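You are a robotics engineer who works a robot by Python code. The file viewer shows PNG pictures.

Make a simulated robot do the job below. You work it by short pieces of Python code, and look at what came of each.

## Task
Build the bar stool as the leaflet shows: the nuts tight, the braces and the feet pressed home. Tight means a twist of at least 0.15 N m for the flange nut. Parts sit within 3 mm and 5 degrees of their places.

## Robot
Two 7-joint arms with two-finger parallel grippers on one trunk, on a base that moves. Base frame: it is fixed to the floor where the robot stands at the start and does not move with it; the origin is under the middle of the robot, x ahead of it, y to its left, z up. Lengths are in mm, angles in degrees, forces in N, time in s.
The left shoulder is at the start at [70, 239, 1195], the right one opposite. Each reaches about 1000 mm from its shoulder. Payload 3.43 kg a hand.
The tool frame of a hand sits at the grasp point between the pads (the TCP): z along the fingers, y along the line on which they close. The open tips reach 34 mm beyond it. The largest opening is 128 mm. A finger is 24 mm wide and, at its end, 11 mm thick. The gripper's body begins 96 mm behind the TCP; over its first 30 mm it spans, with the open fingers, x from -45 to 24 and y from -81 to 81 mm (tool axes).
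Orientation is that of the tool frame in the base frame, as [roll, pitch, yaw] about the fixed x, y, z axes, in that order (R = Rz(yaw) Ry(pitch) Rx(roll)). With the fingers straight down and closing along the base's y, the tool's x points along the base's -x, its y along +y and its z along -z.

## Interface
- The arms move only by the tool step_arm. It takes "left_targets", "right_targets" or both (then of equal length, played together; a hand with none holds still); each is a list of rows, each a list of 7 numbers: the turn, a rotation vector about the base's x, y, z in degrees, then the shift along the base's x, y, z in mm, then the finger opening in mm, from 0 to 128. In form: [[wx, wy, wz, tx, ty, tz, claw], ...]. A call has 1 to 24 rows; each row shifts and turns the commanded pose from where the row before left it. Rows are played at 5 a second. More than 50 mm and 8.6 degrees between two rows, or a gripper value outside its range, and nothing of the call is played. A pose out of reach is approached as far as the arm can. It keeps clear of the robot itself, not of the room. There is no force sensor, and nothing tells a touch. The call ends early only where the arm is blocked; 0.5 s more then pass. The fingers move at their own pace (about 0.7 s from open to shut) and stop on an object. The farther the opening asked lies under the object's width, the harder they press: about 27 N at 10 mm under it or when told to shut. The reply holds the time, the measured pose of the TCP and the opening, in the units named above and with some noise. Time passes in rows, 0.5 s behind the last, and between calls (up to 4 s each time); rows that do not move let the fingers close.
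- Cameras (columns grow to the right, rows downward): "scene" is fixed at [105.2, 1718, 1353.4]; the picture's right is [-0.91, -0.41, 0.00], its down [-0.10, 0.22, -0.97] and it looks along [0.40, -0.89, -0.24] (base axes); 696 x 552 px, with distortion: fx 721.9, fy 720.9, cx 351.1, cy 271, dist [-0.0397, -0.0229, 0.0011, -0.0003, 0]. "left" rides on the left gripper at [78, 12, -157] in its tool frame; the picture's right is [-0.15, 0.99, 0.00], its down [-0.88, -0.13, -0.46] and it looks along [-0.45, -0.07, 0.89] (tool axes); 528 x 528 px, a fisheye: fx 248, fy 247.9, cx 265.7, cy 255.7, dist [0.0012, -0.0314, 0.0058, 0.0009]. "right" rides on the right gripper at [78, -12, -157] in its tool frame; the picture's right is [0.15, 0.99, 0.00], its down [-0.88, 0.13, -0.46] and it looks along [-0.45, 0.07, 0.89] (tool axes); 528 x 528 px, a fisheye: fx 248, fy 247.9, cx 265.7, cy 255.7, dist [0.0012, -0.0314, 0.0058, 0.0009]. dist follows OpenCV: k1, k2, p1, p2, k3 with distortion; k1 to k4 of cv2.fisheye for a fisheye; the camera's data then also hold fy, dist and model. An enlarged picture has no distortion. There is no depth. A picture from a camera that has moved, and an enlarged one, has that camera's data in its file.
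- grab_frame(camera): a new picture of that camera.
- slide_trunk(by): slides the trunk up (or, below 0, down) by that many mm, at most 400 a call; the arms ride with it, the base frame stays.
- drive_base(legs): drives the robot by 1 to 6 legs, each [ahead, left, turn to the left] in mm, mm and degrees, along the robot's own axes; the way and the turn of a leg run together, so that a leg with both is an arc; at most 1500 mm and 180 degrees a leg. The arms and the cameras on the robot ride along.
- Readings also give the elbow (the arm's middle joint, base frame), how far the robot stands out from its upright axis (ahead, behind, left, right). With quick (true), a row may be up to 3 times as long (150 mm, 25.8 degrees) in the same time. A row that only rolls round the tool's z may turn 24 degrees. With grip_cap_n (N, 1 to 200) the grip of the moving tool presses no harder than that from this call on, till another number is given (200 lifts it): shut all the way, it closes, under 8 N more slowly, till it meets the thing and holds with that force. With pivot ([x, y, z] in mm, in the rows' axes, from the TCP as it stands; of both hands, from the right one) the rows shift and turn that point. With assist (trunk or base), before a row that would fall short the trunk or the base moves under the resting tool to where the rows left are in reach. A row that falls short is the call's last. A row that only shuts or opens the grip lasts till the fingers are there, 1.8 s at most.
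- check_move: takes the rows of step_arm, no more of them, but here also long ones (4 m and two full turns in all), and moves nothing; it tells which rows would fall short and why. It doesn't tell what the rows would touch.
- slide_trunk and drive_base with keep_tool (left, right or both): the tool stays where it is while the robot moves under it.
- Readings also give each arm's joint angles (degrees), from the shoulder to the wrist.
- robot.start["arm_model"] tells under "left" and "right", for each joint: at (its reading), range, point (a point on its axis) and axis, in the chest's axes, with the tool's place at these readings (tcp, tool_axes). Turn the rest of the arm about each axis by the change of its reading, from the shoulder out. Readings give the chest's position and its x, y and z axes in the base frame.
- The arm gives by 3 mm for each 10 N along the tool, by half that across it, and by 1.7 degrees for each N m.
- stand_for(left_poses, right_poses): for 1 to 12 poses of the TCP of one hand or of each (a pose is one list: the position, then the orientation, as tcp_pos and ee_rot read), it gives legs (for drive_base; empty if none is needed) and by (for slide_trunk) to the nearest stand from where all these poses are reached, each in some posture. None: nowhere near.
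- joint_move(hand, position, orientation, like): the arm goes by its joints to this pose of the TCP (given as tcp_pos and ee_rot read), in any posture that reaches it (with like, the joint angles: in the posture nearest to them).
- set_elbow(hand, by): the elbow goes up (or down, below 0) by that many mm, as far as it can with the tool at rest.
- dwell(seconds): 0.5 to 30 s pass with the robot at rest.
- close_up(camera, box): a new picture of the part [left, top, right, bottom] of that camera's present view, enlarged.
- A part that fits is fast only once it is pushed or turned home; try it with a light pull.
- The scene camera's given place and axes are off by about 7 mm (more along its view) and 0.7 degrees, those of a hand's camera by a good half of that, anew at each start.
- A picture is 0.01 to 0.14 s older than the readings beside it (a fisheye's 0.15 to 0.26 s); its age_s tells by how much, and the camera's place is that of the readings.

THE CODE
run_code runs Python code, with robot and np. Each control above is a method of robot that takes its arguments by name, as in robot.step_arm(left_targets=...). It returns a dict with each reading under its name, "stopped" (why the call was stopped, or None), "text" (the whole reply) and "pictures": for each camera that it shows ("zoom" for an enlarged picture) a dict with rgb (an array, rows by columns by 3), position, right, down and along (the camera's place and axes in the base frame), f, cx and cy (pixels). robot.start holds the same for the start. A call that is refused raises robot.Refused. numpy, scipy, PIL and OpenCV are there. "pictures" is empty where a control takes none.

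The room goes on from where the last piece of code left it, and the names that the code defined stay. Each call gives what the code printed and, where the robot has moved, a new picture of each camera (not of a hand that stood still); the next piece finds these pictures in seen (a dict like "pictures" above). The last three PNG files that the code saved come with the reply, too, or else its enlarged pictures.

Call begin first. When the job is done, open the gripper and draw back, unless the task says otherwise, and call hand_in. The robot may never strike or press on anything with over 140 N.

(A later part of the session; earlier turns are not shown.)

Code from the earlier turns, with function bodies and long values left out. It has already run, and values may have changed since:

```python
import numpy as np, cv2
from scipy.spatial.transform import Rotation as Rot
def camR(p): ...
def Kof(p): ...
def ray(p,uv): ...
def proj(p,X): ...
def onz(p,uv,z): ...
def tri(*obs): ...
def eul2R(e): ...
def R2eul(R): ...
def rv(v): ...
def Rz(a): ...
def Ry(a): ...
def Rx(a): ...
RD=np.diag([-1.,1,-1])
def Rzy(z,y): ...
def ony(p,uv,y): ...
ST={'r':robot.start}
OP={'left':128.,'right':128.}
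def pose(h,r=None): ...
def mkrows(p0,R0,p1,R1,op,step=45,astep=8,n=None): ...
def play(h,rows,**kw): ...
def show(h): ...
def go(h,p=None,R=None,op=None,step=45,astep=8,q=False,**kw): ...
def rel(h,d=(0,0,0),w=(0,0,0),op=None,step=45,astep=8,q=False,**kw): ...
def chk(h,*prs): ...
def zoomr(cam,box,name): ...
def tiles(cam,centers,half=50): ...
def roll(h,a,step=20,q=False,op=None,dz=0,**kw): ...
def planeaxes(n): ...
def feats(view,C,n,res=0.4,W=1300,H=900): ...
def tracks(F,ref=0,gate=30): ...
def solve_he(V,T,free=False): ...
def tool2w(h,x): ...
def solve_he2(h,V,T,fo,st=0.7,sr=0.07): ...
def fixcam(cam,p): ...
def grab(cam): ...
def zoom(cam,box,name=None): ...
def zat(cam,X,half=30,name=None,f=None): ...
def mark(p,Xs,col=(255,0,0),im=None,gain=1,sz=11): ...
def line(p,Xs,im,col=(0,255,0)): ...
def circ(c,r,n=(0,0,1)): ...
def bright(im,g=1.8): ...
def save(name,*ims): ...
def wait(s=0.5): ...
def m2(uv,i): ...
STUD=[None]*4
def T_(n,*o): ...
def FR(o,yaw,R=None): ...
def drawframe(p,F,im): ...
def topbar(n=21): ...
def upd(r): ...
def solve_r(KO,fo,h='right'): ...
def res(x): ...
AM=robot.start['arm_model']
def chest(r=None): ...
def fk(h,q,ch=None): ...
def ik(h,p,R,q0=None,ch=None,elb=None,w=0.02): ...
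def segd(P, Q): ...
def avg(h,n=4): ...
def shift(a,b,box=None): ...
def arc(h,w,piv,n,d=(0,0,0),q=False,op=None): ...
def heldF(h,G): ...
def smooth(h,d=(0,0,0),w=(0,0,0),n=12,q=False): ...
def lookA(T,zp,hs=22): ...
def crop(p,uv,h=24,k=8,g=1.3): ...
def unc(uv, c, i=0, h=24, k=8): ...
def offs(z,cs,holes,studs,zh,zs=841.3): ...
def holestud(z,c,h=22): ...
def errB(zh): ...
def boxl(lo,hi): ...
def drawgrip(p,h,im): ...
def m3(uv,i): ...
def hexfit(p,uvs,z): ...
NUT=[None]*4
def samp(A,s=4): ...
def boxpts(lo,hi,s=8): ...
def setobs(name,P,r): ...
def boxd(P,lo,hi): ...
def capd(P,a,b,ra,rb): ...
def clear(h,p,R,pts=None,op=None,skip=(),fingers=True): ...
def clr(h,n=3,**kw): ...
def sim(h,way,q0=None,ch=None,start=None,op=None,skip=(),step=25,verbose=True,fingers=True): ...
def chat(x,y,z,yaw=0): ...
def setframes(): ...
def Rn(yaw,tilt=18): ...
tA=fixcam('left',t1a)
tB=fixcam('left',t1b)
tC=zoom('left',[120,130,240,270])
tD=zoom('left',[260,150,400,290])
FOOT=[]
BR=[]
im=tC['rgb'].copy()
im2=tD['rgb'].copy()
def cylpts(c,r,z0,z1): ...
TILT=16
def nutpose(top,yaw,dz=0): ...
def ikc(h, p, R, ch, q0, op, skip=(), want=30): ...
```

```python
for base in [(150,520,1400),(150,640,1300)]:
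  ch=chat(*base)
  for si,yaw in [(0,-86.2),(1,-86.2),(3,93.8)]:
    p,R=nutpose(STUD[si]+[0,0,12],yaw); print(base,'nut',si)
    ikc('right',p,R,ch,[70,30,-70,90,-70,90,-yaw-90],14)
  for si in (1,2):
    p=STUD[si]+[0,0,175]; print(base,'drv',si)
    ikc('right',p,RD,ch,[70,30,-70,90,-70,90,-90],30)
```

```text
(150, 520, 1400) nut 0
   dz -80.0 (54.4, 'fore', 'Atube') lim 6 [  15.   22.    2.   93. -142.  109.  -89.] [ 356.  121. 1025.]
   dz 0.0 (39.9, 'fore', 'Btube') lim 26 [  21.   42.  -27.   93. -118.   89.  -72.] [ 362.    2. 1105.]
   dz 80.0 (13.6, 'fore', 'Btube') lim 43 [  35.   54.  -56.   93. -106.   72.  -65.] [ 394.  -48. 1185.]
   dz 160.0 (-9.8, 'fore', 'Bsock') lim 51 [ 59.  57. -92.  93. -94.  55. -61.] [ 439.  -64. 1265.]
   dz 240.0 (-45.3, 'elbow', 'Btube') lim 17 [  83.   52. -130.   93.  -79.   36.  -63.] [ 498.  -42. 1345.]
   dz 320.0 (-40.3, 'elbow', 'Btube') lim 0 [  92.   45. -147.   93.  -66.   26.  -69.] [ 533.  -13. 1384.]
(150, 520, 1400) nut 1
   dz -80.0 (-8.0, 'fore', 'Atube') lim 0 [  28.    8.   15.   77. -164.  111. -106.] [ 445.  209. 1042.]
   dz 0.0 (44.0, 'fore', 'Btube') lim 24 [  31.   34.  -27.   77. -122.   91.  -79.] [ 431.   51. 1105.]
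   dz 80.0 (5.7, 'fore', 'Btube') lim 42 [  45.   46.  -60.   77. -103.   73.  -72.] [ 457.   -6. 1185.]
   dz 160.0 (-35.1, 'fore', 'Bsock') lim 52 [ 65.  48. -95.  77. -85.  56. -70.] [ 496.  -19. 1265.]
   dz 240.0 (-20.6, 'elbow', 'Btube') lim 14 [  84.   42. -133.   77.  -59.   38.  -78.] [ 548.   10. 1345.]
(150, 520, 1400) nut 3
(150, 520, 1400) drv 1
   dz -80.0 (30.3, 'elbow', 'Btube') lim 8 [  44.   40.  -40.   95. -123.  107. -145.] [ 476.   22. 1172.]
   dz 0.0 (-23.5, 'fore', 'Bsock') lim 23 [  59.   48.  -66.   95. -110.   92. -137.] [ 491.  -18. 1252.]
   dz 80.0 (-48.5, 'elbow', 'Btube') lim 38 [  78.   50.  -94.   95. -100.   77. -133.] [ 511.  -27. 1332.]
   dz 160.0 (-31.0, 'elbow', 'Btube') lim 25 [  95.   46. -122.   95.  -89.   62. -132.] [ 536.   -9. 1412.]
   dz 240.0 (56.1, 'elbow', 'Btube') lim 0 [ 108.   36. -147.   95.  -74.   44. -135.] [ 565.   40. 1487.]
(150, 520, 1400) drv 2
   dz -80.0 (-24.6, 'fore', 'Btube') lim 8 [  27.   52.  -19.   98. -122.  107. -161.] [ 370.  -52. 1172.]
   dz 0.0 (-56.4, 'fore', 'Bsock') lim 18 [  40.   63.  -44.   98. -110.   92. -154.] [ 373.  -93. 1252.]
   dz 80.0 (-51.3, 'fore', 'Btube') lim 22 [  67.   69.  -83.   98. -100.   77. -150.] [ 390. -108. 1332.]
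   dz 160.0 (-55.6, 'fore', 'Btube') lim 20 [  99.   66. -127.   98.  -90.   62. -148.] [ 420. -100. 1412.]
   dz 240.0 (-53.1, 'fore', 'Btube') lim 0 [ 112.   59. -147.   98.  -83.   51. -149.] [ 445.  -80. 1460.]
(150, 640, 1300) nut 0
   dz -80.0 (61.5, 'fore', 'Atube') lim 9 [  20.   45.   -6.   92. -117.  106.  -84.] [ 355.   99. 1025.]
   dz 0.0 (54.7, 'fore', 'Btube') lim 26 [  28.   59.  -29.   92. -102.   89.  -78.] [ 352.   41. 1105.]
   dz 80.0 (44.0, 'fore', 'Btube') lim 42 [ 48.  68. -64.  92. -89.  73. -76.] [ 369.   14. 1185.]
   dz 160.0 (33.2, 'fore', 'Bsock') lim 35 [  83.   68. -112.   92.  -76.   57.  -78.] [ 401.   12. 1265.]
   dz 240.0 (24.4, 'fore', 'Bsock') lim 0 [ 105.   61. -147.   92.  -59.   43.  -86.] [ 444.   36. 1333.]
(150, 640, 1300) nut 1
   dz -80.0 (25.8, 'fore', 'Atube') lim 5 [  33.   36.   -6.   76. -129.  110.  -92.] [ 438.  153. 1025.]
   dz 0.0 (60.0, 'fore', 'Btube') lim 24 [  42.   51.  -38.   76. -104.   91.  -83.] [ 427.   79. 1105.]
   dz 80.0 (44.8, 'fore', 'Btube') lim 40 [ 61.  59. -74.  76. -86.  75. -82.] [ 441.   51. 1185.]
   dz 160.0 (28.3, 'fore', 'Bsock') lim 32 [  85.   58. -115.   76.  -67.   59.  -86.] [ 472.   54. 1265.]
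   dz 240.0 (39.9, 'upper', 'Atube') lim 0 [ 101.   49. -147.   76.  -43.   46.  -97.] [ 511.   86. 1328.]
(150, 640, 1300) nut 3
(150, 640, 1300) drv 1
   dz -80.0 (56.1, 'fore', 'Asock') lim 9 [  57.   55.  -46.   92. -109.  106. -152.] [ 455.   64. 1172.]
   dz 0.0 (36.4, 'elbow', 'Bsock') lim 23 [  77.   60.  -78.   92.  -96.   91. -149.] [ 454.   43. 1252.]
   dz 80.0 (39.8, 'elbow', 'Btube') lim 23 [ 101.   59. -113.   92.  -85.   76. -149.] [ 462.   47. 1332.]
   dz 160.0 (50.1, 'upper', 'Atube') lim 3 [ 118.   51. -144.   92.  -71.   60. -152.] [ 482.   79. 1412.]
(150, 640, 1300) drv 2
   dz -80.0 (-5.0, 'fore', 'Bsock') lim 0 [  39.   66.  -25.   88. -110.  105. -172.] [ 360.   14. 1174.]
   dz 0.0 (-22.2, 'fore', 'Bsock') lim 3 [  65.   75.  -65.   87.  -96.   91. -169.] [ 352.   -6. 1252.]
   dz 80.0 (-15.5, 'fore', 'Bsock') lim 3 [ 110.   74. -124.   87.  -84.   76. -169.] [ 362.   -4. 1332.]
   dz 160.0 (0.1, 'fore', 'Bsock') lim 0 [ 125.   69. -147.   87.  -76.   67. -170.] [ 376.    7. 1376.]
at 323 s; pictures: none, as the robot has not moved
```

```python
for base in [(230,330,1250),(260,250,1200)]:
  ch=chat(*base)
  for si,yaw in [(0,-86.2),(1,-86.2),(2,93.8),(3,93.8)]:
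    p,R=nutpose(STUD[si]+[0,0,12],yaw); print(base,'nut',si)
    ikc('left',p,R,ch,[70,40,-70,90,70,-90,yaw+60],14)
  for si in (0,3,2):
    p=STUD[si]+[0,0,175]; print(base,'drv',si)
    ikc('left',p,RD,ch,[70,40,-70,90,70,-90,60],30)
```

```text
(230, 330, 1250) nut 0
   dz 0.0 (48.4, 'fore', 'Atube') lim 7 [  69.  -12.  -90.   83.   72. -108.    9.] [ 683.  444. 1105.]
   dz 80.0 (61.3, 'fore', 'Atube') lim 9 [  82.  -14. -104.   83.   87.  -93.   12.] [ 702.  434. 1185.]
   dz 160.0 (67.0, 'fore', 'Atube') lim 4 [  94.  -19. -119.   83.  102.  -76.   11.] [ 695.  404. 1265.]
(230, 330, 1250) nut 1
   dz 0.0 (61.3, 'fore', 'Atube') lim 7 [  69.  -13.  -84.   69.   65. -108.   -5.] [ 682.  439. 1105.]
   dz 80.0 (62.1, 'fore', 'Atube') lim 9 [  82.  -14. -103.   69.   86.  -93.   -1.] [ 701.  434. 1185.]
   dz 160.0 (73.5, 'fore', 'Atube') lim 4 [  95.  -19. -123.   69.  107.  -76.   -3.] [ 694.  401. 1265.]
(230, 330, 1250) nut 2
   dz -160.0 (-28.6, 'fore', 'Atube') lim 0 [  37.  -23.  -53.   83.   26. -106.  162.] [547. 378. 956.]
(230, 330, 1250) nut 3
   dz -80.0 (54.9, 'fore', 'Atube') lim 5 [ 53. -18. -61.  69.  45. -93. 164.] [ 628.  410. 1025.]
(230, 330, 1250) drv 0
   dz -80.0 (85.3, 'fore', 'Atube') lim 10 [  78.   -4.  -78.  101.   81. -105.  102.] [ 717.  510. 1172.]
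   dz 0.0 (88.6, 'fore', 'Atube') lim 21 [ 90.  -2. -90. 101.  90. -90. 103.] [ 725.  518. 1252.]
   dz 80.0 (53.7, 'fore', 'Atube') lim 19 [ 102.   -4. -102.  101.  100.  -75.  102.] [ 716.  510. 1332.]
   dz 160.0 (10.9, 'fore', 'Atube') lim 15 [ 114.   -8. -115.  101.  112.  -60.   97.] [ 687.  481. 1412.]
   dz 240.0 (-42.9, 'fore', 'Atube') lim 5 [ 130.  -18. -131.  101.  137.  -41.   81.] [ 619.  414. 1492.]
(230, 330, 1250) drv 3
(230, 330, 1250) drv 2
(260, 250, 1200) nut 0
   dz 0.0 (67.9, 'fore', 'Atube') lim 9 [  77.   -2.  -92.  103.   83. -106.   20.] [ 745.  439. 1105.]
   dz 80.0 (76.6, 'fore', 'Atube') lim 19 [  89.   -4. -104.  103.   92.  -92.   21.] [ 754.  427. 1185.]
   dz 160.0 (77.7, 'elbow', 'Atube') lim 15 [ 101.   -8. -116.  103.  101.  -76.   19.] [ 744.  398. 1265.]
   dz 240.0 (-18.6, 'elbow', 'Atube') lim 7 [ 114.  -16. -129.  103.  115.  -58.   13.] [ 706.  343. 1345.]
(260, 250, 1200) nut 1
   dz 0.0 (39.4, 'fore', 'Atube') lim 8 [  77.   -1.  -89.   92.   79. -107.    6.] [ 746.  449. 1105.]
   dz 80.0 (43.2, 'fore', 'Atube') lim 21 [  89.   -2. -104.   92.   91.  -92.    8.] [ 755.  440. 1185.]
   dz 160.0 (55.5, 'fore', 'Atube') lim 16 [ 101.   -7. -118.   92.  103.  -76.    6.] [ 746.  409. 1265.]
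   dz 240.0 (-19.0, 'elbow', 'Atube') lim 6 [ 114.  -17. -136.   92.  123.  -57.   -3.] [ 706.  343. 1345.]
(260, 250, 1200) nut 2
(260, 250, 1200) nut 3
   dz -160.0 (23.3, 'elbow', 'brace0') lim 3 [  50.  -10.  -56.   92.   46. -107.  169.] [660. 390. 945.]
   dz 240.0 (-24.4, 'elbow', 'Atube') lim 0 [ 115.  -18. -137.   91.  130.  -25.  172.] [ 703.  337. 1348.]
(260, 250, 1200) drv 0
   dz -160.0 (78.1, 'elbow', 'leaflet') lim 0 [  76.    3.  -67.  116.   86. -115.  109.] [ 749.  484. 1109.]
   dz -80.0 (89.8, 'fore', 'Atube') lim 11 [  85.    6.  -77.  116.   91. -104.  109.] [ 757.  502. 1172.]
   dz 0.0 (88.8, 'fore', 'Atube') lim 26 [ 97.   8. -88. 116.  97. -89. 108.] [ 755.  513. 1252.]
   dz 80.0 (53.0, 'fore', 'Atube') lim 28 [ 109.    7. -100.  116.  104.  -75.  106.] [ 737.  507. 1332.]
   dz 160.0 (10.1, 'fore', 'Atube') lim 26 [ 121.    3. -113.  116.  112.  -60.  100.] [ 703.  480. 1412.]
   dz 240.0 (-42.8, 'fore', 'Atube') lim 17 [ 136.   -6. -128.  116.  131.  -41.   86.] [ 636.  418. 1492.]
(260, 250, 1200) drv 3
   dz -80.0 (66.2, 'fore', 'Atube') lim 10 [  85.  -13.  -75.   79.   82. -105.   90.] [ 738.  360. 1172.]
   dz 0.0 (75.8, 'elbow', 'Atube') lim 11 [ 97. -12. -91.  79.  97. -89.  90.] [ 738.  370. 1252.]
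   dz 80.0 (-0.4, 'elbow', 'Atube') lim 9 [ 110.  -14. -107.   79.  114.  -74.   86.] [ 716.  357. 1332.]
   dz 160.0 (-65.8, 'elbow', 'Atube') lim 2 [ 126.  -21. -127.   79.  142.  -57.   72.] [ 657.  309. 1412.]
(260, 250, 1200) drv 2
   dz -80.0 (88.8, 'fore', 'Atube') lim 9 [  85.  -14.  -77.   91.   85. -104.  104.] [ 735.  353. 1172.]
   dz 0.0 (73.3, 'elbow', 'Atube') lim 10 [ 97. -13. -89.  91.  97. -89. 104.] [ 736.  363. 1252.]
   dz 80.0 (-1.6, 'elbow', 'Atube') lim 9 [ 110.  -14. -101.   91.  110.  -74.  100.] [ 715.  355. 1332.]
   dz 160.0 (-61.5, 'fore', 'Atube') lim 5 [ 124.  -18. -116.   91.  128.  -58.   90.] [ 665.  325. 1412.]
at 323 s; pictures: none, as the robot has not moved
```

```python
Rw=Rzy([0.7,0.25,-0.66],[-0.25,0.7,0])
way=[([600,-300,1480],Rz(120)@RD),([510,-330,1450],Rz(30)@RD),([510,-330,1080],Rz(10)@RD),([470,-150,1000],Rzy([0.4,0.15,-0.9],[-0.25,0.7,0])),([520,20,940],Rw)]
sim('right',way); chk('right',*way)
```

```text
[ 600. -300. 1480.] err 0.0 (36.0, 'tip-1', 'Btube') q [ 162.   53. -139.  118.  -51.   88.  107.] elb [ 350. -528. 1708.]
[ 510. -330. 1450.] err 76.2 (183.5, 'tip-1', 'Btube') q [ 170.   62. -147.  122.  -46.   95.  172.] elb [ 304. -570. 1662.]
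[ 510. -330. 1080.] err 109.2 (151.2, 'tip-1', 'posts') q [-54. 144.  -5. 141.  38. -26. 102.] elb [ 538. -454. 1629.]
[ 470. -150. 1000.] err 108.3 (147.4, 'bump', 'Btube') q [-66. 147.   6. 144.  -2. -27. 131.] elb [ 583. -431. 1570.]
[520.  20. 940.] err 239.7 (58.3, 'tip-1', 'Btube') q [-66. 147.  19. 143.  -6. -27. 132.] elb [ 586. -425. 1573.]
right hand would fall short: row 2, 3, 4, 5 (row 2: joint 1, 7 at its end (1 is at the shoulder); short by 32.0 mm and 28.0 degrees; another posture of the arm reaches the last pose; with assist the robot looks for a place from which the rows are in reach)
at 323 s; pictures: scene
```

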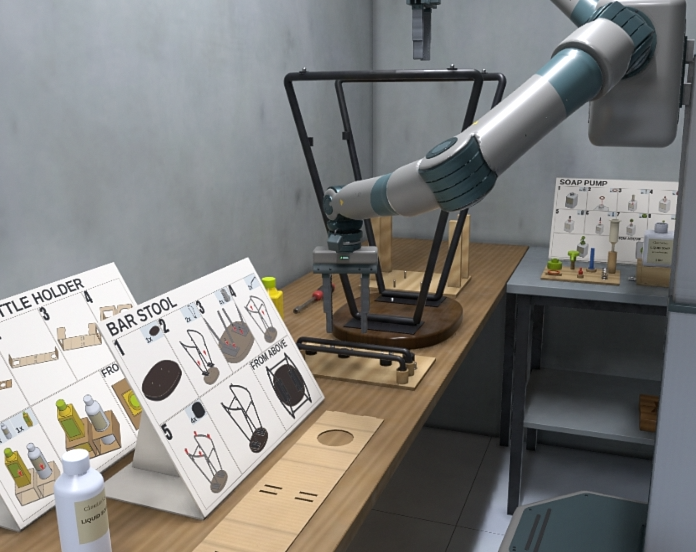

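```python
rel('right',[0,0,20]); upd(robot.set_elbow(hand='right',by=-90)); show('right')
way=[([650,-300,1490],Rz(270)@RD),([570,-400,1450],Rz(330)@RD),([540,-380,1120],Rz(10)@RD),([470,-150,1000],Rzy([0.4,0.15,-0.9],[-0.25,0.7,0])),([520,20,940],Rw)]
sim('right',way); chk('right',*way)
```

```text
right [ 738.3  -94.5 1495.8] [180.    0.2   4.4] op 59.8 q [ 136.2   26.  -116.3   92.6  -49.6   87.    51.2] elb [ 522.8 -361.1 1730.4] t 324.5
right [ 738.6  -94.9 1496.6] [180.    0.1   4.4] op 59.8 q [119.1  29.6 -89.3  92.9 -63.5 103.2  62.2] elb [ 575.3 -381.7 1642.6] t 326.2
[ 650. -300. 1490.] err 0.0 (53.8, 'tip-1', 'Btube') q [115.  57. -79. 109. -64. 115. -31.] elb [ 471. -541. 1571.]
[ 570. -400. 1450.] err 0.0 (200.1, 'tip1', 'Btube') q [ 124.   76.  -89.  119.  -64.  115. -101.] elb [ 352. -607. 1531.]
[ 540. -380. 1120.] err 0.0 (149.3, 'tip-1', 'posts') q [  93.   83. -112.  135. -104.   76. -137.] elb [ 321. -622. 1444.]
[ 470. -150. 1000.] err 35.9 (137.3, 'tip-1', 'posts') q [  -8.   41.  -38.  144. -164.   86. -144.] elb [ 217. -469. 1118.]
[520.  20. 940.] err 64.4 (58.3, 'tip-1', 'Btube') q [ -19.   17.  -29.  128. -164.   55. -172.] elb [ 128. -311. 1053.]
right hand would fall short: row 4, 5 (row 4: joint 4 at its end (1 is at the shoulder); short by 188.0 mm and 19.0 degrees; another posture of the arm reaches the last pose; with assist the robot looks for a place from which the rows are in reach)
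at 326 s; pictures: scene, right
```

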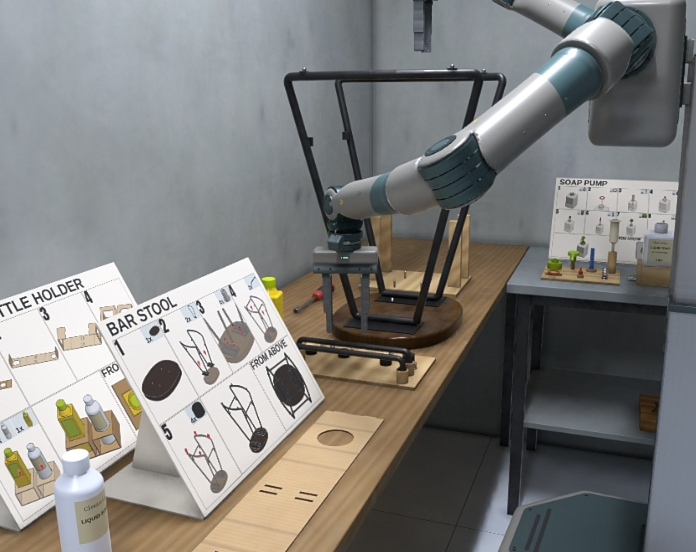

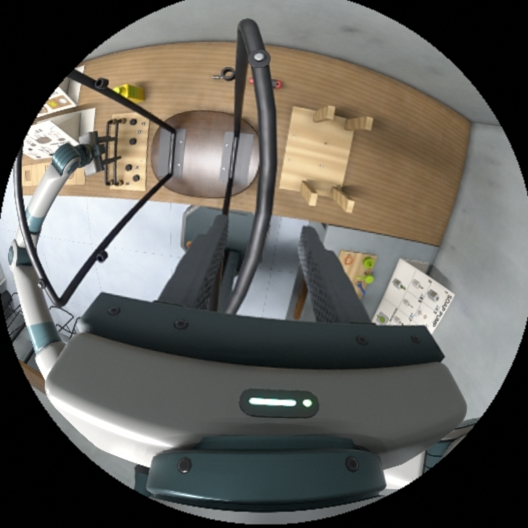

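```python
def run(h,way,stop=8,**kw):
    for p,R in way:
        r=go(h,p,R,q=True,**kw); c=clr(h,2); 
        pp,_=pose(h); print('at',pp,'q',np.round(r[h+'_joint angles']),'elb',np.round(r[h+'_elbow']),c)
        if r.get('stopped') or np.linalg.norm(pp-p)>stop: print('HALT'); return False
    return True
run('right',[([650,-300,1490],Rz(270)@RD),([570,-400,1450],Rz(330)@RD),([540,-380,1120],Rz(340)@RD)])
run('left',[([700,410,930],Rz(-70)@RD)])
r=upd(robot.drive_base(legs=[[85,185,0]],keep_tool='both')); print(r['robot x, y, heading']); show('left'); show('right'); print(clr('left'),clr('right'))
```

```text
at [ 650.1 -300.5 1489.8] q [128.  58. -95. 109. -61. 108. -34.] elb [ 444. -545. 1607.] [(193.4, 'tip1', 'Btube'), (199.0, 'tip-1', 'Btube')]
at [ 569.5 -399.7 1447.6] q [ 122.   76.  -87.  120.  -64.  115. -100.] elb [ 351. -605. 1527.] [(245.1, 'upper', 'Btube'), (263.0, 'fin1', 'Btube')]
at [ 540.8 -379.  1121.4] q [  84.   84. -104.  135. -104.   77. -107.] elb [ 314. -621. 1444.] [(135.0, 'tip1', 'posts'), (148.9, 'fin1', 'posts')]
at [700.9 412.3 930.4] q [ 40.  52. -63.  97.  59. -79. -30.] elb [ 430.  602. 1249.] [(36.1, 'tip1', 'brace0'), (41.4, 'tip-1', 'brace0')]
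[251.3, 223.3, -0.2]
left [700.5 407.2 930.6] [179.9  -0.1 109.9] op 60.5 q [ 36.1  38.9 -67.9 114.   47.3 -91.6  -4.1] elb [ 540.1  710.9 1181. ] t 341.9
right [ 540.5 -383.2 1121.2] [179.7   0.  160. ] op 59.8 q [  83.6  108.  -102.7  121.9  -98.4   72.7 -145. ] elb [ 218.3 -430.  1461.6] t 341.9
[(36.9, 'tip1', 'brace0'), (44.2, 'tip-1', 'brace0'), (59.8, 'tip1', 'brace1')] [(135.2, 'tip1', 'posts'), (135.4, 'upper', 'Btube'), (148.9, 'fin1', 'posts')]
at 342 s; pictures: scene, right, left
```

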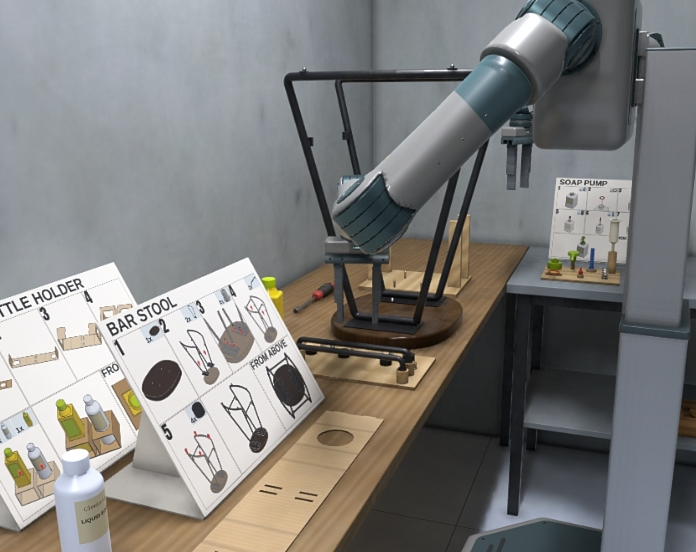

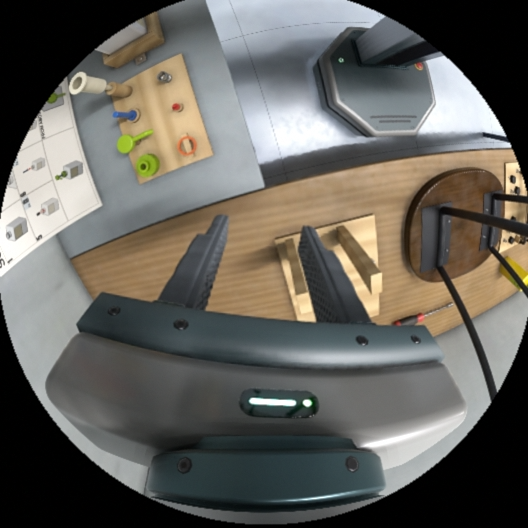

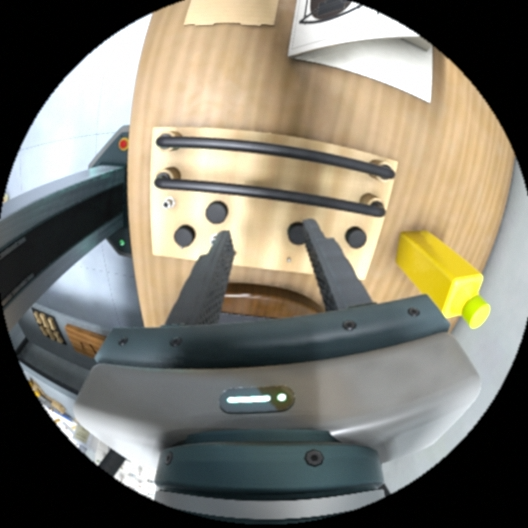

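```python
Rw=Rzy([0.7,0.3,-0.62],[-0.3,0.7,0])
for zt in (1452,1380):
    ch=chat(251.3,223.3,zt); print('trunk',zt)
    wayR=[([520,-330,930],Rz(0)@RD),([490,-150,880],Rzy([0.3,0.2,-0.9],[-0.3,0.7,0])),([550,50,890],Rw)]
    sim('right',wayR,ch=ch)
    p1,R1=nutpose(NUT[0][0],-83); p2,R2=nutpose(STUD[0]+[0,0,12],-86.2)
    wayL=[(p1+[0,0,80],R1),(p1,R1),(p1+[0,0,80],R1),([705,390,930],R2),([712,185,930],R2),(p2+[0,0,30],R2),(p2,R2)]
    sim('left',wayL,ch=ch,op=20,skip=('nut0','table','seat','Abase'))
chk('right',*wayR)
```

```text
trunk 1452
[ 520. -330.  930.] err 0.0 (95.0, 'tip-1', 'table') q [  71.   90. -126.  116. -122.   43. -140.] elb [ 336. -445. 1426.]
[ 490. -150.  880.] err 0.3 (46.5, 'tip-1', 'table') q [ -36.   69.  -27.  127. -164.   39. -142.] elb [ 245. -411. 1298.]
[550.  50. 890.] err 33.3 (34.7, 'tip-1', 'seat') q [ -36.   32.  -20.  125. -164.   30. -172.] elb [ 130. -234. 1134.]
[582.42 384.32 925.2 ] err 0.0 (37.3, 'wrist', 'Atube') q [  35.   31.  -81.  123.   40. -112.    3.] elb [ 543.  654. 1140.]
[582.42 384.32 845.2 ] err 0.0 (10.0, 'tip1', 'foot0') q [  31.   30.  -85.  112.   34. -102.   -1.] elb [ 524.  647. 1123.]
[582.42 384.32 925.2 ] err 0.0 (15.3, 'tip1', 'holders') q [  35.   31.  -81.  123.   40. -112.    3.] elb [ 543.  654. 1140.]
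[705. 390. 930.] err 0.0 (43.0, 'tip1', 'brace0') q [  44.   29.  -78.  108.   45. -106.  -12.] elb [ 594.  643. 1176.]
[712. 185. 930.] err 0.0 (37.5, 'body', 'Atube') q [  46.    2.  -80.   87.   43. -110.   -7.] elb [ 632.  447. 1157.]
[679.73 171.08 908.14] err 0.0 (19.2, 'tip-1', 'Atube') q [  43.    1.  -82.   88.   41. -109.   -4.] elb [ 615.  437. 1141.]
[679.73 171.08 878.14] err 0.0 (12.2, 'tip-1', 'Atube') q [  42.    1.  -83.   84.   40. -105.   -6.] elb [ 607.  434. 1134.]
trunk 1380
[ 520. -330.  930.] err 0.0 (95.0, 'tip-1', 'table') q [  76.   99. -119.  123. -115.   54. -148.] elb [ 279. -445. 1373.]
[ 490. -150.  880.] err 0.3 (46.5, 'tip-1', 'table') q [ -49.   77.  -14.  138. -164.   42. -135.] elb [ 263. -433. 1289.]
[550.  50. 890.] err 29.9 (34.7, 'tip-1', 'seat') q [ -38.   31.  -15.  137. -164.   41. -172.] elb [ 116. -233. 1069.]
[582.42 384.32 925.2 ] err 0.0 (37.3, 'wrist', 'Atube') q [  46.   31.  -86.  132.   53. -115.   14.] elb [ 599.  656. 1118.]
[582.42 384.32 845.2 ] err 0.0 (10.0, 'tip1', 'foot0') q [  42.   31.  -91.  122.   44. -106.    9.] elb [ 577.  657. 1096.]
[582.42 384.32 925.2 ] err 0.0 (15.3, 'tip1', 'holders') q [  47.   31.  -86.  132.   53. -115.   14.] elb [ 600.  656. 1119.]
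[705. 390. 930.] err 0.0 (43.0, 'tip1', 'brace0') q [  55.   31.  -83.  116.   57. -108.   -4.] elb [ 635.  655. 1162.]
[712. 185. 930.] err 0.0 (37.5, 'body', 'Atube') q [  56.    3.  -84.   95.   56. -112.    2.] elb [ 677.  456. 1141.]
[679.73 171.08 908.14] err 0.0 (19.2, 'tip-1', 'Atube') q [  53.    2.  -86.   96.   54. -111.    5.] elb [ 663.  443. 1123.]
[679.73 171.08 878.14] err 0.0 (12.2, 'tip-1', 'Atube') q [  51.    2.  -88.   93.   52. -108.    3.] elb [ 655.  443. 1113.]
right hand would fall short: row 3 (row 3: joint 5, 7 at its end (1 is at the shoulder); short by 105.0 mm and 15.0 degrees; another posture of the arm reaches the last pose; with assist the robot looks for a place from which the rows are in reach)
at 342 s; pictures: scene
```

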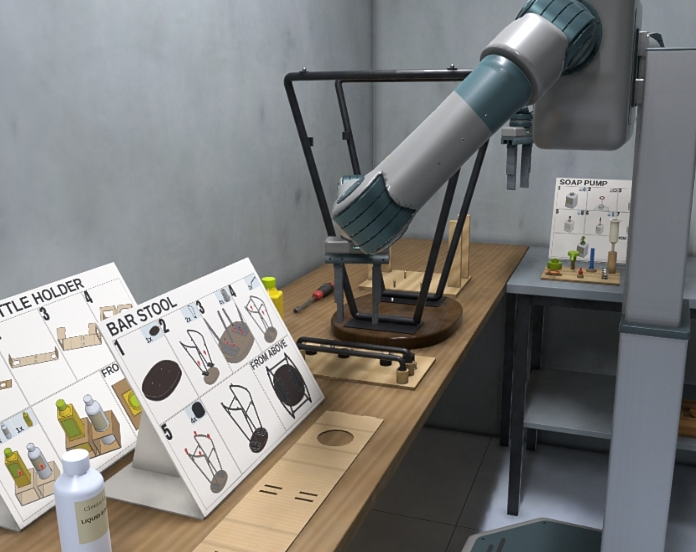

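```python
run('right',[([500,-320,980],Rz(-10)@RD)])
upd(robot.set_elbow(hand='right',by=-260)); show('right'); print(clr('right'))
wayR=[([480,-150,900],Rzy([0.3,0.2,-0.9],[-0.3,0.7,0])),([550,50,890],Rw)]
sim('right',wayR); chk('right',*wayR)
```

```text
at [ 497.8 -320.9  982.1] q [  72.   99. -120.  125. -121.   50. -134.] elb [ 278. -444. 1449.] [(134.5, 'upper', 'Btube'), (145.5, 'bump', 'posts')]
>> right hand out of reach, approached as far as the arm can: row 1
right [ 498.3 -321.   982. ] [-180.     0.1  170.2] op 59.8 q [ 103.3  105.6 -143.4  125.3 -119.4   60.2 -140.8] elb [ 235.5 -436.1 1400.7] t 345.3
[(133.3, 'upper', 'Btube'), (144.9, 'bump', 'posts'), (147.6, 'tip1', 'table')]
[ 480. -150.  900.] err 0.5 (68.8, 'tip-1', 'table') q [ -44.   70.  -20.  131. -164.   41. -142.] elb [ 233. -418. 1309.]
[550.  50. 890.] err 33.7 (34.7, 'tip-1', 'seat') q [ -36.   32.  -19.  126. -164.   31. -172.] elb [ 129. -236. 1127.]
right hand would fall short: row 2 (row 2: joint 5, 7 at its end (1 is at the shoulder); short by 106.0 mm and 15.0 degrees; another posture of the arm reaches the last pose; with assist the robot looks for a place from which the rows are in reach)
at 345 s; pictures: scene, right
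```

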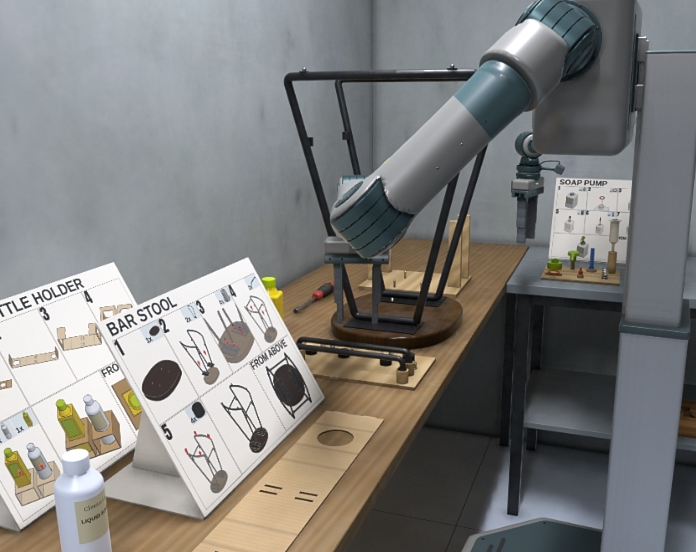

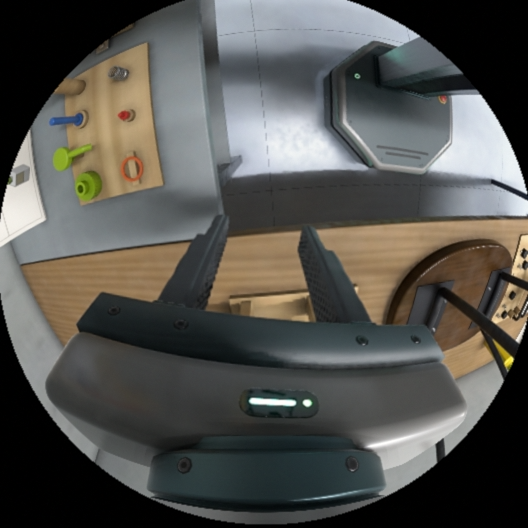

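```python
def jsim(h,q1,q0=None,n=20,op=None,skip=()):
    q0=np.array(ST['r'][h+'_joint angles'] if q0 is None else q0,float); m=(1e9,);T=[];E=[]
    for s in np.linspace(0,1,n):
        pts,t,R=fk(h,q0+(np.array(q1)-q0)*s); m=min(m,clear(h,t,R,pts,op,skip)[0]); T.append(t);E.append(pts[3])
    T=np.array(T);E=np.array(E); print('jsim',m,'tcp range',T.min(0),T.max(0),'elbow range',E.min(0),E.max(0))
qo,e,pts=ik('right',np.array([550,50,890.]),Rw,[12,29,-87,118,46,90,-91]); print(qo,e,pts[3],clear('right',np.array([550,50,890.]),Rw,pts)[:3])
pm=np.array([470,-230,1000.]); Rm_=Rz(0)@RD
for el in (1150,1220,1300):
    q,e,pts=ik('right',pm,Rm_,[10,60,-50,130,-30,90,-90],elb=el,w=0.005); print(q,e,pts[3]); jsim('right',q)
    sim('right',wayR,q0=q,start=(pm,Rm_))
```

```text
[ 15.84  51.78 -99.27 126.28 135.03  64.38 -89.24] 0.02173041084098057 [ 394.28 -335.69 1165.04] [(34.7, 'tip-1', 'seat'), (42.2, 'tip1', 'seat'), (46.3, 'tip-1', 'Btube')]
[ -35.3    35.23   26.84  140.18 -134.22  108.65 -167.43] 0.0018821055128483493 [ 146.44 -278.12 1150.02]
jsim (9.4, 'tip-1', 'posts') tcp range [ 470.  -336.4  982. ] [ 665.02 -111.71 1046.38] elbow range [ 146.44 -449.06 1142.28] [ 428.17 -278.12 1431.61]
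[ 480. -150.  900.] err 0.0 (68.8, 'tip-1', 'table') q [ -50.   51.    1.  131. -147.   51. -172.] elb [ 133. -351. 1246.]
[550.  50. 890.] err 33.7 (34.7, 'tip-1', 'seat') q [ -36.   32.  -19.  126. -164.   31. -172.] elb [ 129. -236. 1127.]
[ -42.86   47.66   22.29  140.18 -130.29   96.32 -156.01] 0.001970567300252504 [ 152.03 -344.18 1220.01]
jsim (16.4, 'tip-1', 'posts') tcp range [ 470.   -336.59  982.  ] [ 620.1  -137.44 1034.29] elbow range [ 152.03 -449.18 1207.69] [ 396.65 -344.18 1433.9 ]
[ 480. -150.  900.] err 0.0 (68.8, 'tip-1', 'table') q [ -50.   51.    1.  131. -147.   51. -172.] elb [ 133. -351. 1246.]
[550.  50. 890.] err 33.7 (34.7, 'tip-1', 'seat') q [ -36.   32.  -19.  126. -164.   31. -172.] elb [ 129. -236. 1127.]
[ 100.2   101.35 -147.    139.92 -130.05   62.77 -130.71] 5.10966397704409 [ 258.67 -443.16 1406.53]
jsim (135.6, 'upper', 'Btube') tcp range [ 469.17 -321.72  982.  ] [ 495.53 -232.37 1002.9 ] elbow range [ 231.83 -443.16 1397.59] [ 258.67 -437.47 1406.53]
[ 480. -150.  900.] err 0.9 (68.8, 'tip-1', 'table') q [ -44.   70.  -20.  131. -164.   41. -142.] elb [ 233. -418. 1309.]
[550.  50. 890.] err 33.7 (34.7, 'tip-1', 'seat') q [ -36.   32.  -19.  126. -164.   31. -172.] elb [ 129. -236. 1127.]
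at 345 s; pictures: none, as the robot has not moved
```

```python
setobs('side',boxpts((-300,-1000,790),(560,-400,800),25),0); setobs('sidestuff',boxpts((100,-900,800),(520,-520,1090),30),0)
pa_=np.array([430,-520,1330.]); Ra_=Rz(-30)@RD
qa,_=sim('right',[(pa_,Ra_)])
pb_=np.array([560,-380,1280.]); Rb_=Rzy([0.8,0,-0.55],[0,1,0])
for seed in ([10,60,-50,130,-30,-50,90],[20,80,-70,120,60,-60,30],[40,80,-70,130,90,-50,0]):
    qb,e,pts=ik('right',pb_,Rb_,seed,w=0.02); print(qb,e,pts[3]); jsim('right',qb,qa)
    sim('right',[([520,-250,1000],Rzy([0.75,0.1,-0.62],[-0.1,0.7,0])),([490,-100,900],Rw),([550,50,890],Rw)],q0=qb,start=(pb_,Rb_))
```

```text
[ 430. -520. 1330.] err 0.0 (65.3, 'tip-1', 'sidestuff') q [  97.  119.  -73.  104.  -88.  113. -165.] elb [ 140. -410. 1431.]
[-30.03  35.84  79.11 134.75  81.48 -86.78  -8.94] 0.037456979768159676 [ 160.93 -295.75 1157.91]
jsim (113.7, 'elbow', 'sidestuff') tcp range [ 430. -520. 1280.] [ 785.6  -120.35 1732.14] elbow range [ 140.03 -448.38 1157.91] [ 401.85 -295.75 1489.59]
[ 520. -250. 1000.] err 0.0 (111.4, 'tip-1', 'posts') q [-34.   0.  55. 130.  66. -72. -49.] elb [  99.  -47. 1079.]
[ 490. -100.  900.] err 0.0 (68.6, 'tip-1', 'table') q [-39. -12.  40. 124.  65. -67. -75.] elb [  72.   49. 1102.]
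[550.  50. 890.] err 0.0 (34.7, 'tip-1', 'seat') q [-39. -23.  20. 126.  44. -57. -71.] elb [  94.  138. 1117.]
[ 54.87 135.13 -89.94 134.75  59.89   0.57  30.04] 0.015634287225671187 [  89.94 -345.53 1606.74]
jsim (135.8, 'upper', 'Btube') tcp range [ 430. -520. 1280.] [ 612.74 -285.08 1408.92] elbow range [  86.3  -409.77 1431.22] [ 140.03 -345.53 1606.74]
[ 520. -250. 1000.] err 14.8 (111.4, 'tip-1', 'posts') q [ 118.  147. -147.  130.   63.  -30.  -21.] elb [  22. -268. 1260.]
[ 490. -100.  900.] err 132.8 (68.6, 'tip-1', 'table') q [ 122.  147. -147.  128.   84.  -57.  -48.] elb [  39. -267. 1235.]
[550.  50. 890.] err 244.7 (34.7, 'tip-1', 'seat') q [ 128.  147. -147.  140.   81.  -64.  -33.] elb [  60. -267. 1211.]
[ 68.22 135.33 -92.45 134.75  90.58 -11.09  -2.5 ] 0.013167470775233902 [  57.34 -344.4  1548.43]
jsim (135.8, 'upper', 'Btube') tcp range [ 430. -520. 1280.] [ 628.13 -289.41 1480.23] elbow range [  57.34 -409.77 1431.22] [ 140.03 -344.4  1548.43]
[ 520. -250. 1000.] err 14.8 (111.4, 'tip-1', 'posts') q [ 118.  147. -147.  130.   63.  -30.  -21.] elb [  22. -268. 1260.]
[ 490. -100.  900.] err 132.8 (68.6, 'tip-1', 'table') q [ 122.  147. -147.  128.   84.  -57.  -48.] elb [  39. -267. 1235.]
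[550.  50. 890.] err 244.7 (34.7, 'tip-1', 'seat') q [ 128.  147. -147.  140.   81.  -64.  -33.] elb [  60. -267. 1211.]
at 345 s; pictures: none, as the robot has not moved
```

```python
pw=np.array([550,50,890.])
for qf in ([15.8,51.8,-99.3,126.3,-45,-64.4,90.8],[15.8,51.8,-99.3,126.3,135,64.4,-89.2],[0,20,-50,126.3,0,-64.4,0],[-20,10,-20,126.3,20,-64.4,-40]):
    qf,e,pts=ik('right',pw,Rw,qf); print('final',qf,pts[3])
    Rb_=Rzy([0.75,0.0,-0.62],[0,0.7,0])
    qb,_=sim('right',[([490,-100,900],Rw),([540,-260,1000],Rb_),([600,-400,1220],Rb_)],q0=qf,start=(pw,Rw))
    jsim('right',qb); jsim('right',qb,qa)
```

```text
final [ 15.86  51.78 -99.28 126.27 -44.97 -64.38  90.78] [ 394.34 -335.68 1165.04]
[ 490. -100.  900.] err 0.0 (47.9, 'tip-1', 'Btube') q [  10.   72. -102.  124.  -66.  -54.  113.] elb [ 343. -416. 1282.]
[ 540. -260. 1000.] err 0.0 (82.6, 'tip-1', 'table') q [ 15.  92. -97. 131. -56. -55. 129.] elb [ 320. -449. 1428.]
[ 600. -400. 1220.] err 0.0 (84.7, 'tip1', 'posts') q [ 34. 125. -83. 128. -67. -12. 161.] elb [ 202. -390. 1630.]
jsim (119.7, 'body', 'sidestuff') tcp range [ 493.02 -400.    982.  ] [ 600.   -298.07 1220.  ] elbow range [ 167.19 -437.47 1397.59] [ 231.83 -389.79 1630.05]
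jsim (124.3, 'tip1', 'sidestuff') tcp range [ 430.   -520.   1219.42] [ 601.66 -400.   1330.  ] elbow range [ 133.08 -409.77 1431.22] [ 201.64 -389.79 1630.05]
final [ 15.86  51.78 -99.28 126.29 135.04  64.39 -89.24] [ 394.33 -335.7  1165.06]
[ 490. -100.  900.] err 0.0 (47.9, 'tip-1', 'Btube') q [  10.   72. -102.  124.  114.   54.  -67.] elb [ 343. -416. 1282.]
[ 540. -260. 1000.] err 0.0 (82.6, 'tip-1', 'table') q [ 15.  92. -97. 131. 124.  55. -51.] elb [ 320. -449. 1428.]
[ 600. -400. 1220.] err 0.0 (84.7, 'tip1', 'posts') q [ 34. 125. -83. 128. 113.  12. -19.] elb [ 202. -390. 1630.]
jsim (95.1, 'tip-1', 'Btube') tcp range [ 458.05 -400.    982.  ] [ 614.   -169.87 1229.48] elbow range [ 167.19 -437.47 1397.59] [ 231.83 -389.78 1630.11]
jsim (130.4, 'tip-1', 'Btube') tcp range [ 430. -520. 1220.] [ 674.88 -260.87 1462.14] elbow range [ 133.08 -409.77 1431.22] [ 201.69 -389.78 1630.11]
final [-38.68  24.64 -20.56 126.28  -6.16 -31.73  14.13] [  97.62 -187.19 1118.88]
[ 490. -100.  900.] err 0.0 (47.9, 'tip-1', 'Btube') q [-56.  40.  -5. 124.   1. -12.  21.] elb [  67. -295. 1234.]
[ 540. -260. 1000.] err 0.0 (82.6, 'tip-1', 'table') q [-65.  42.  23. 131.  12. -24.  35.] elb [  53. -315. 1285.]
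[ 600. -400. 1220.] err 0.0 (84.7, 'tip1', 'posts') q [-66.  48.  70. 128.  78. -48.  -2.] elb [  85. -360. 1328.]
jsim (31.0, 'cam', 'Btube') tcp range [ 495.53 -400.    982.  ] [ 830.73  -36.18 1290.87] elbow range [  84.93 -449.28 1257.96] [ 383.98 -359.71 1438.89]
jsim (41.0, 'tip-1', 'Btube') tcp range [ 430. -520. 1220.] [ 829.34 -118.04 1542.2 ] elbow range [  84.93 -448.22 1280.46] [ 363.53 -359.71 1503.84]
final [-43.02   3.72  -2.35 126.28  26.06 -36.65 -32.88] [  52.16  -45.4  1111.15]
[ 490. -100.  900.] err 0.0 (47.9, 'tip-1', 'Btube') q [-56.  28.   5. 124.  48. -19. -33.] elb [  27. -224. 1207.]
[ 540. -260. 1000.] err 0.0 (82.6, 'tip-1', 'table') q [-53.  23.  32. 131.  47. -38. -10.] elb [  27. -203. 1190.]
[ 600. -400. 1220.] err 0.0 (84.7, 'tip1', 'posts') q [-60.  47.  69. 128.  78. -53.  -3.] elb [  90. -353. 1301.]
jsim (21.6, 'cam', 'Btube') tcp range [ 495.53 -400.    982.  ] [ 844.08  -36.59 1310.62] elbow range [  90.39 -449.25 1245.64] [ 390.1  -352.88 1438.13]
jsim (54.2, 'tip-1', 'Btube') tcp range [ 430. -520. 1220.] [ 833.7  -121.33 1561.87] elbow range [  90.39 -448.3  1265.04] [ 367.65 -352.88 1501.46]
at 345 s; pictures: none, as the robot has not moved
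```

```python
def jm(h,p,R,like):
    r=upd(robot.joint_move(hand=h,position=[float(x) for x in p],orientation=[float(x) for x in R2eul(R)],like=[float(x) for x in like])); show(h); return r
jm('right',[600,-400,1220],Rb_,[34,125,-83,128,-67,-14,161])
wayR=[([540,-260,1000],Rb_),([490,-100,900],Rw),([540,45,890],Rw)]
sim('right',wayR); chk('right',*wayR)
```

```text
right [ 600.6 -400.7 1219.6] [ 179.8   50.3 -180. ] op 59.8 q [ 40.1 124.9 -85.9 128.1 -64.3  -7.9 156.4] elb [ 182.7 -386.6 1616.5] t 353.2
[ 540. -260. 1000.] err 0.0 (84.6, 'tip1', 'posts') q [  20.   92. -103.  131.  -56.  -55.  129.] elb [ 318. -449. 1428.]
[ 490. -100.  900.] err 0.0 (68.6, 'tip-1', 'table') q [  15.   71. -108.  124.  -66.  -56.  114.] elb [ 353. -415. 1282.]
[540.  45. 890.] err 0.0 (42.0, 'tip-1', 'seat') q [  19.   52. -105.  126.  -47.  -67.   94.] elb [ 406. -337. 1170.]
every row is in reach
at 353 s; pictures: scene, right
```

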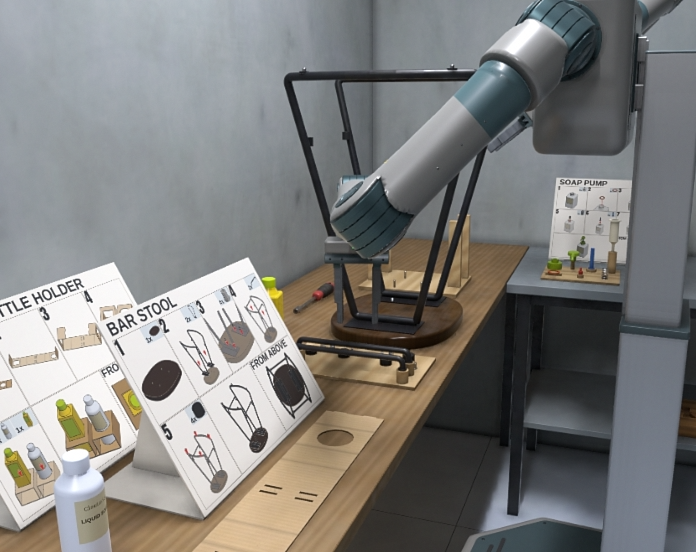

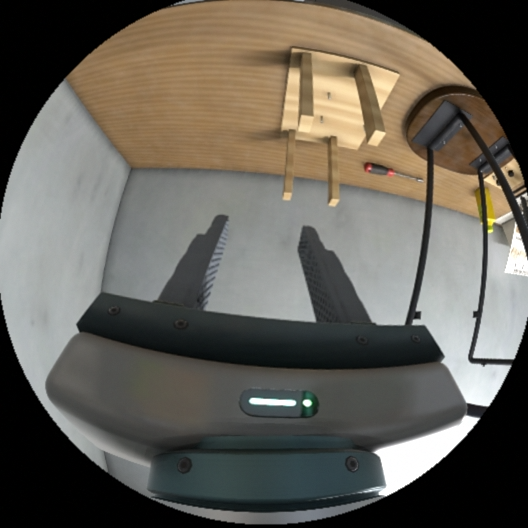

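```python
run('right',wayR); rel('right',op=110)
p1,R1=nutpose(NUT[0][0],-82)
run('left',[(p1+[0,0,80],R1)],op=20); run('left',[(p1+[0,0,25],R1)]); wait()
z=zat('left',NUT[0][0],30); im=mark(z,[NUT[0][0]]); save('a.png',im)
```

```text
at [ 541.3 -258.5 1000.1] q [  22.   91. -105.  131.  -56.  -56.  130.] elb [ 324. -446. 1431.] [(90.9, 'tip1', 'posts'), (98.7, 'tip-1', 'posts')]
at [490.  -98.9 900. ] q [  16.   71. -110.  123.  -67.  -57.  115.] elb [ 360. -413. 1284.] [(68.7, 'tip-1', 'table'), (76.5, 'tip1', 'table')]
at [536.3  42.8 890.9] q [  18.   52. -106.  125.  -49.  -66.   95.] elb [ 407. -333. 1182.] [(45.6, 'tip-1', 'seat'), (54.1, 'tip1', 'seat')]
right [536.2  42.6 891.2] [-179.7   50.8 -156.5] op 109.9 q [  18.5   52.2 -105.8  125.4  -48.5  -66.5   95.4] elb [ 405.9 -335.3 1181.3] t 359.7
at [585.1 385.9 926.1] q [  39.   32.  -87.  124.   43. -109.    8.] elb [ 568.  658. 1161.] [(40.0, 'wrist', 'Atube'), (41.5, 'tip1', 'brace0')]
at [580.8 383.5 871.2] q [  40.   31.  -94.  116.   40. -100.    8.] elb [ 563.  651. 1155.] [(14.8, 'tip1', 'holders'), (17.7, 'tip1', 'nut0')]
at 363 s; pictures: scene, right, left, a.png
```

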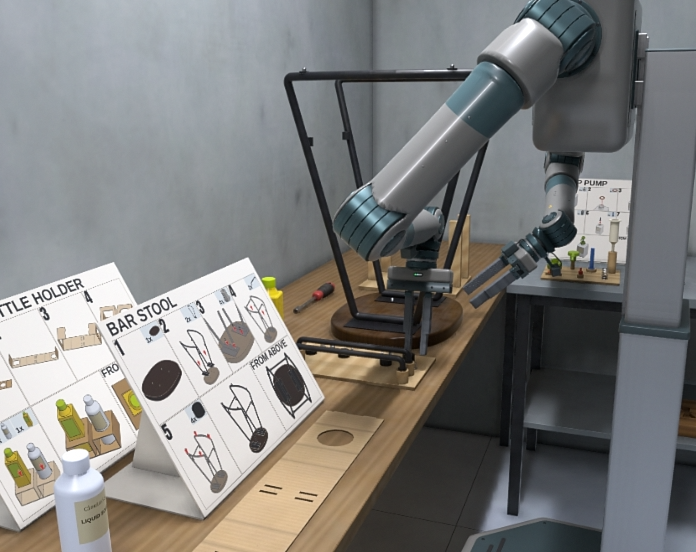

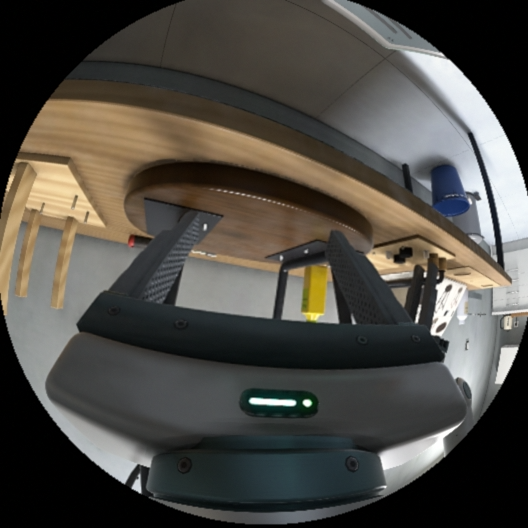

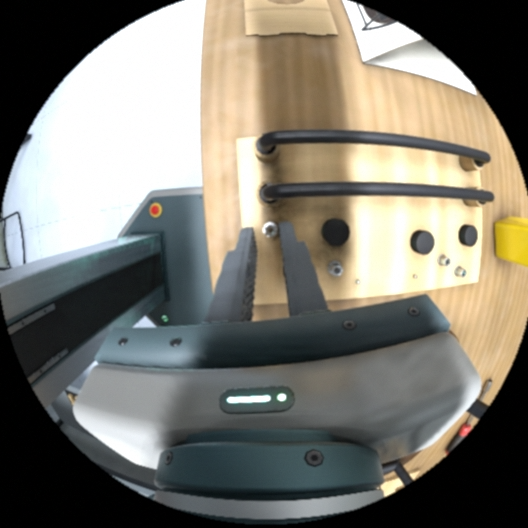

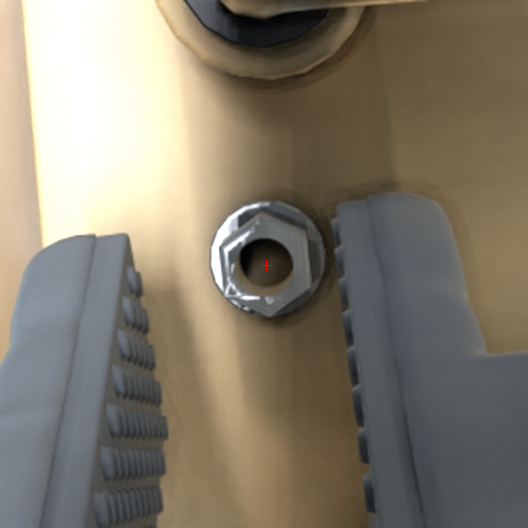

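```python
def toolp(h):
    return grab(h)['tool']
def fine(h,p,R,op=None,step=10,q=True,**kw):
    p0,R0=toolp(h); op=OP[h] if op is None else op
    r=play(h,mkrows(p0,R0,p,R,op,step,4),**kw); wait(0.5); p1,R1=toolp(h)
    if not q: print('fine err',p1-p,Rot.from_matrix(R1@R.T).as_rotvec(degrees=True))
    return p1-p
c,a=hexfit(z,[(262,212),(305,234),(310,291),(269,318),(226,295),(222,243)],820.3)
yaw=a+30-90; p1,R1=nutpose(c,yaw); print(yaw)
fine('left',p1+[0,0,10],R1,q=False); fine('left',p1+[0,0,0.3],R1,q=False)
z1=zat('left',c,30); 
rel('left',op=0,grip_cap_n=12); wait(0.7); show('left'); z2=zat('left',c,30); Sz=zat('scene',c,25)
save('a.png',z1,z2,Sz)
```

```text
c [580.87 396.44 820.3 ] R 5.885045496561282 corner angle -25.611196128243947
-85.61119612824395
fine err [-0.11  0.14 -2.14] [ 0.23 -0.17 -0.14]
fine err [ 0.62 -1.35  1.36] [-0.39  0.09 -0.22]
left [582.1 383.2 847.3] [-179.8  -15.7   94.2] op 9.3 q [ 39.   30.3 -95.4 113.1  37.7 -96.9   3.6] elb [ 560.2  648.4 1153.1] t 367.0
left [582.1 383.2 847.3] [-179.8  -15.7   94.2] op 9.3 q [ 39.   30.2 -95.5 113.1  37.7 -97.    3.6] elb [ 560.2  648.4 1153.1] t 367.7
at 368 s; pictures: scene, left, a.png
```

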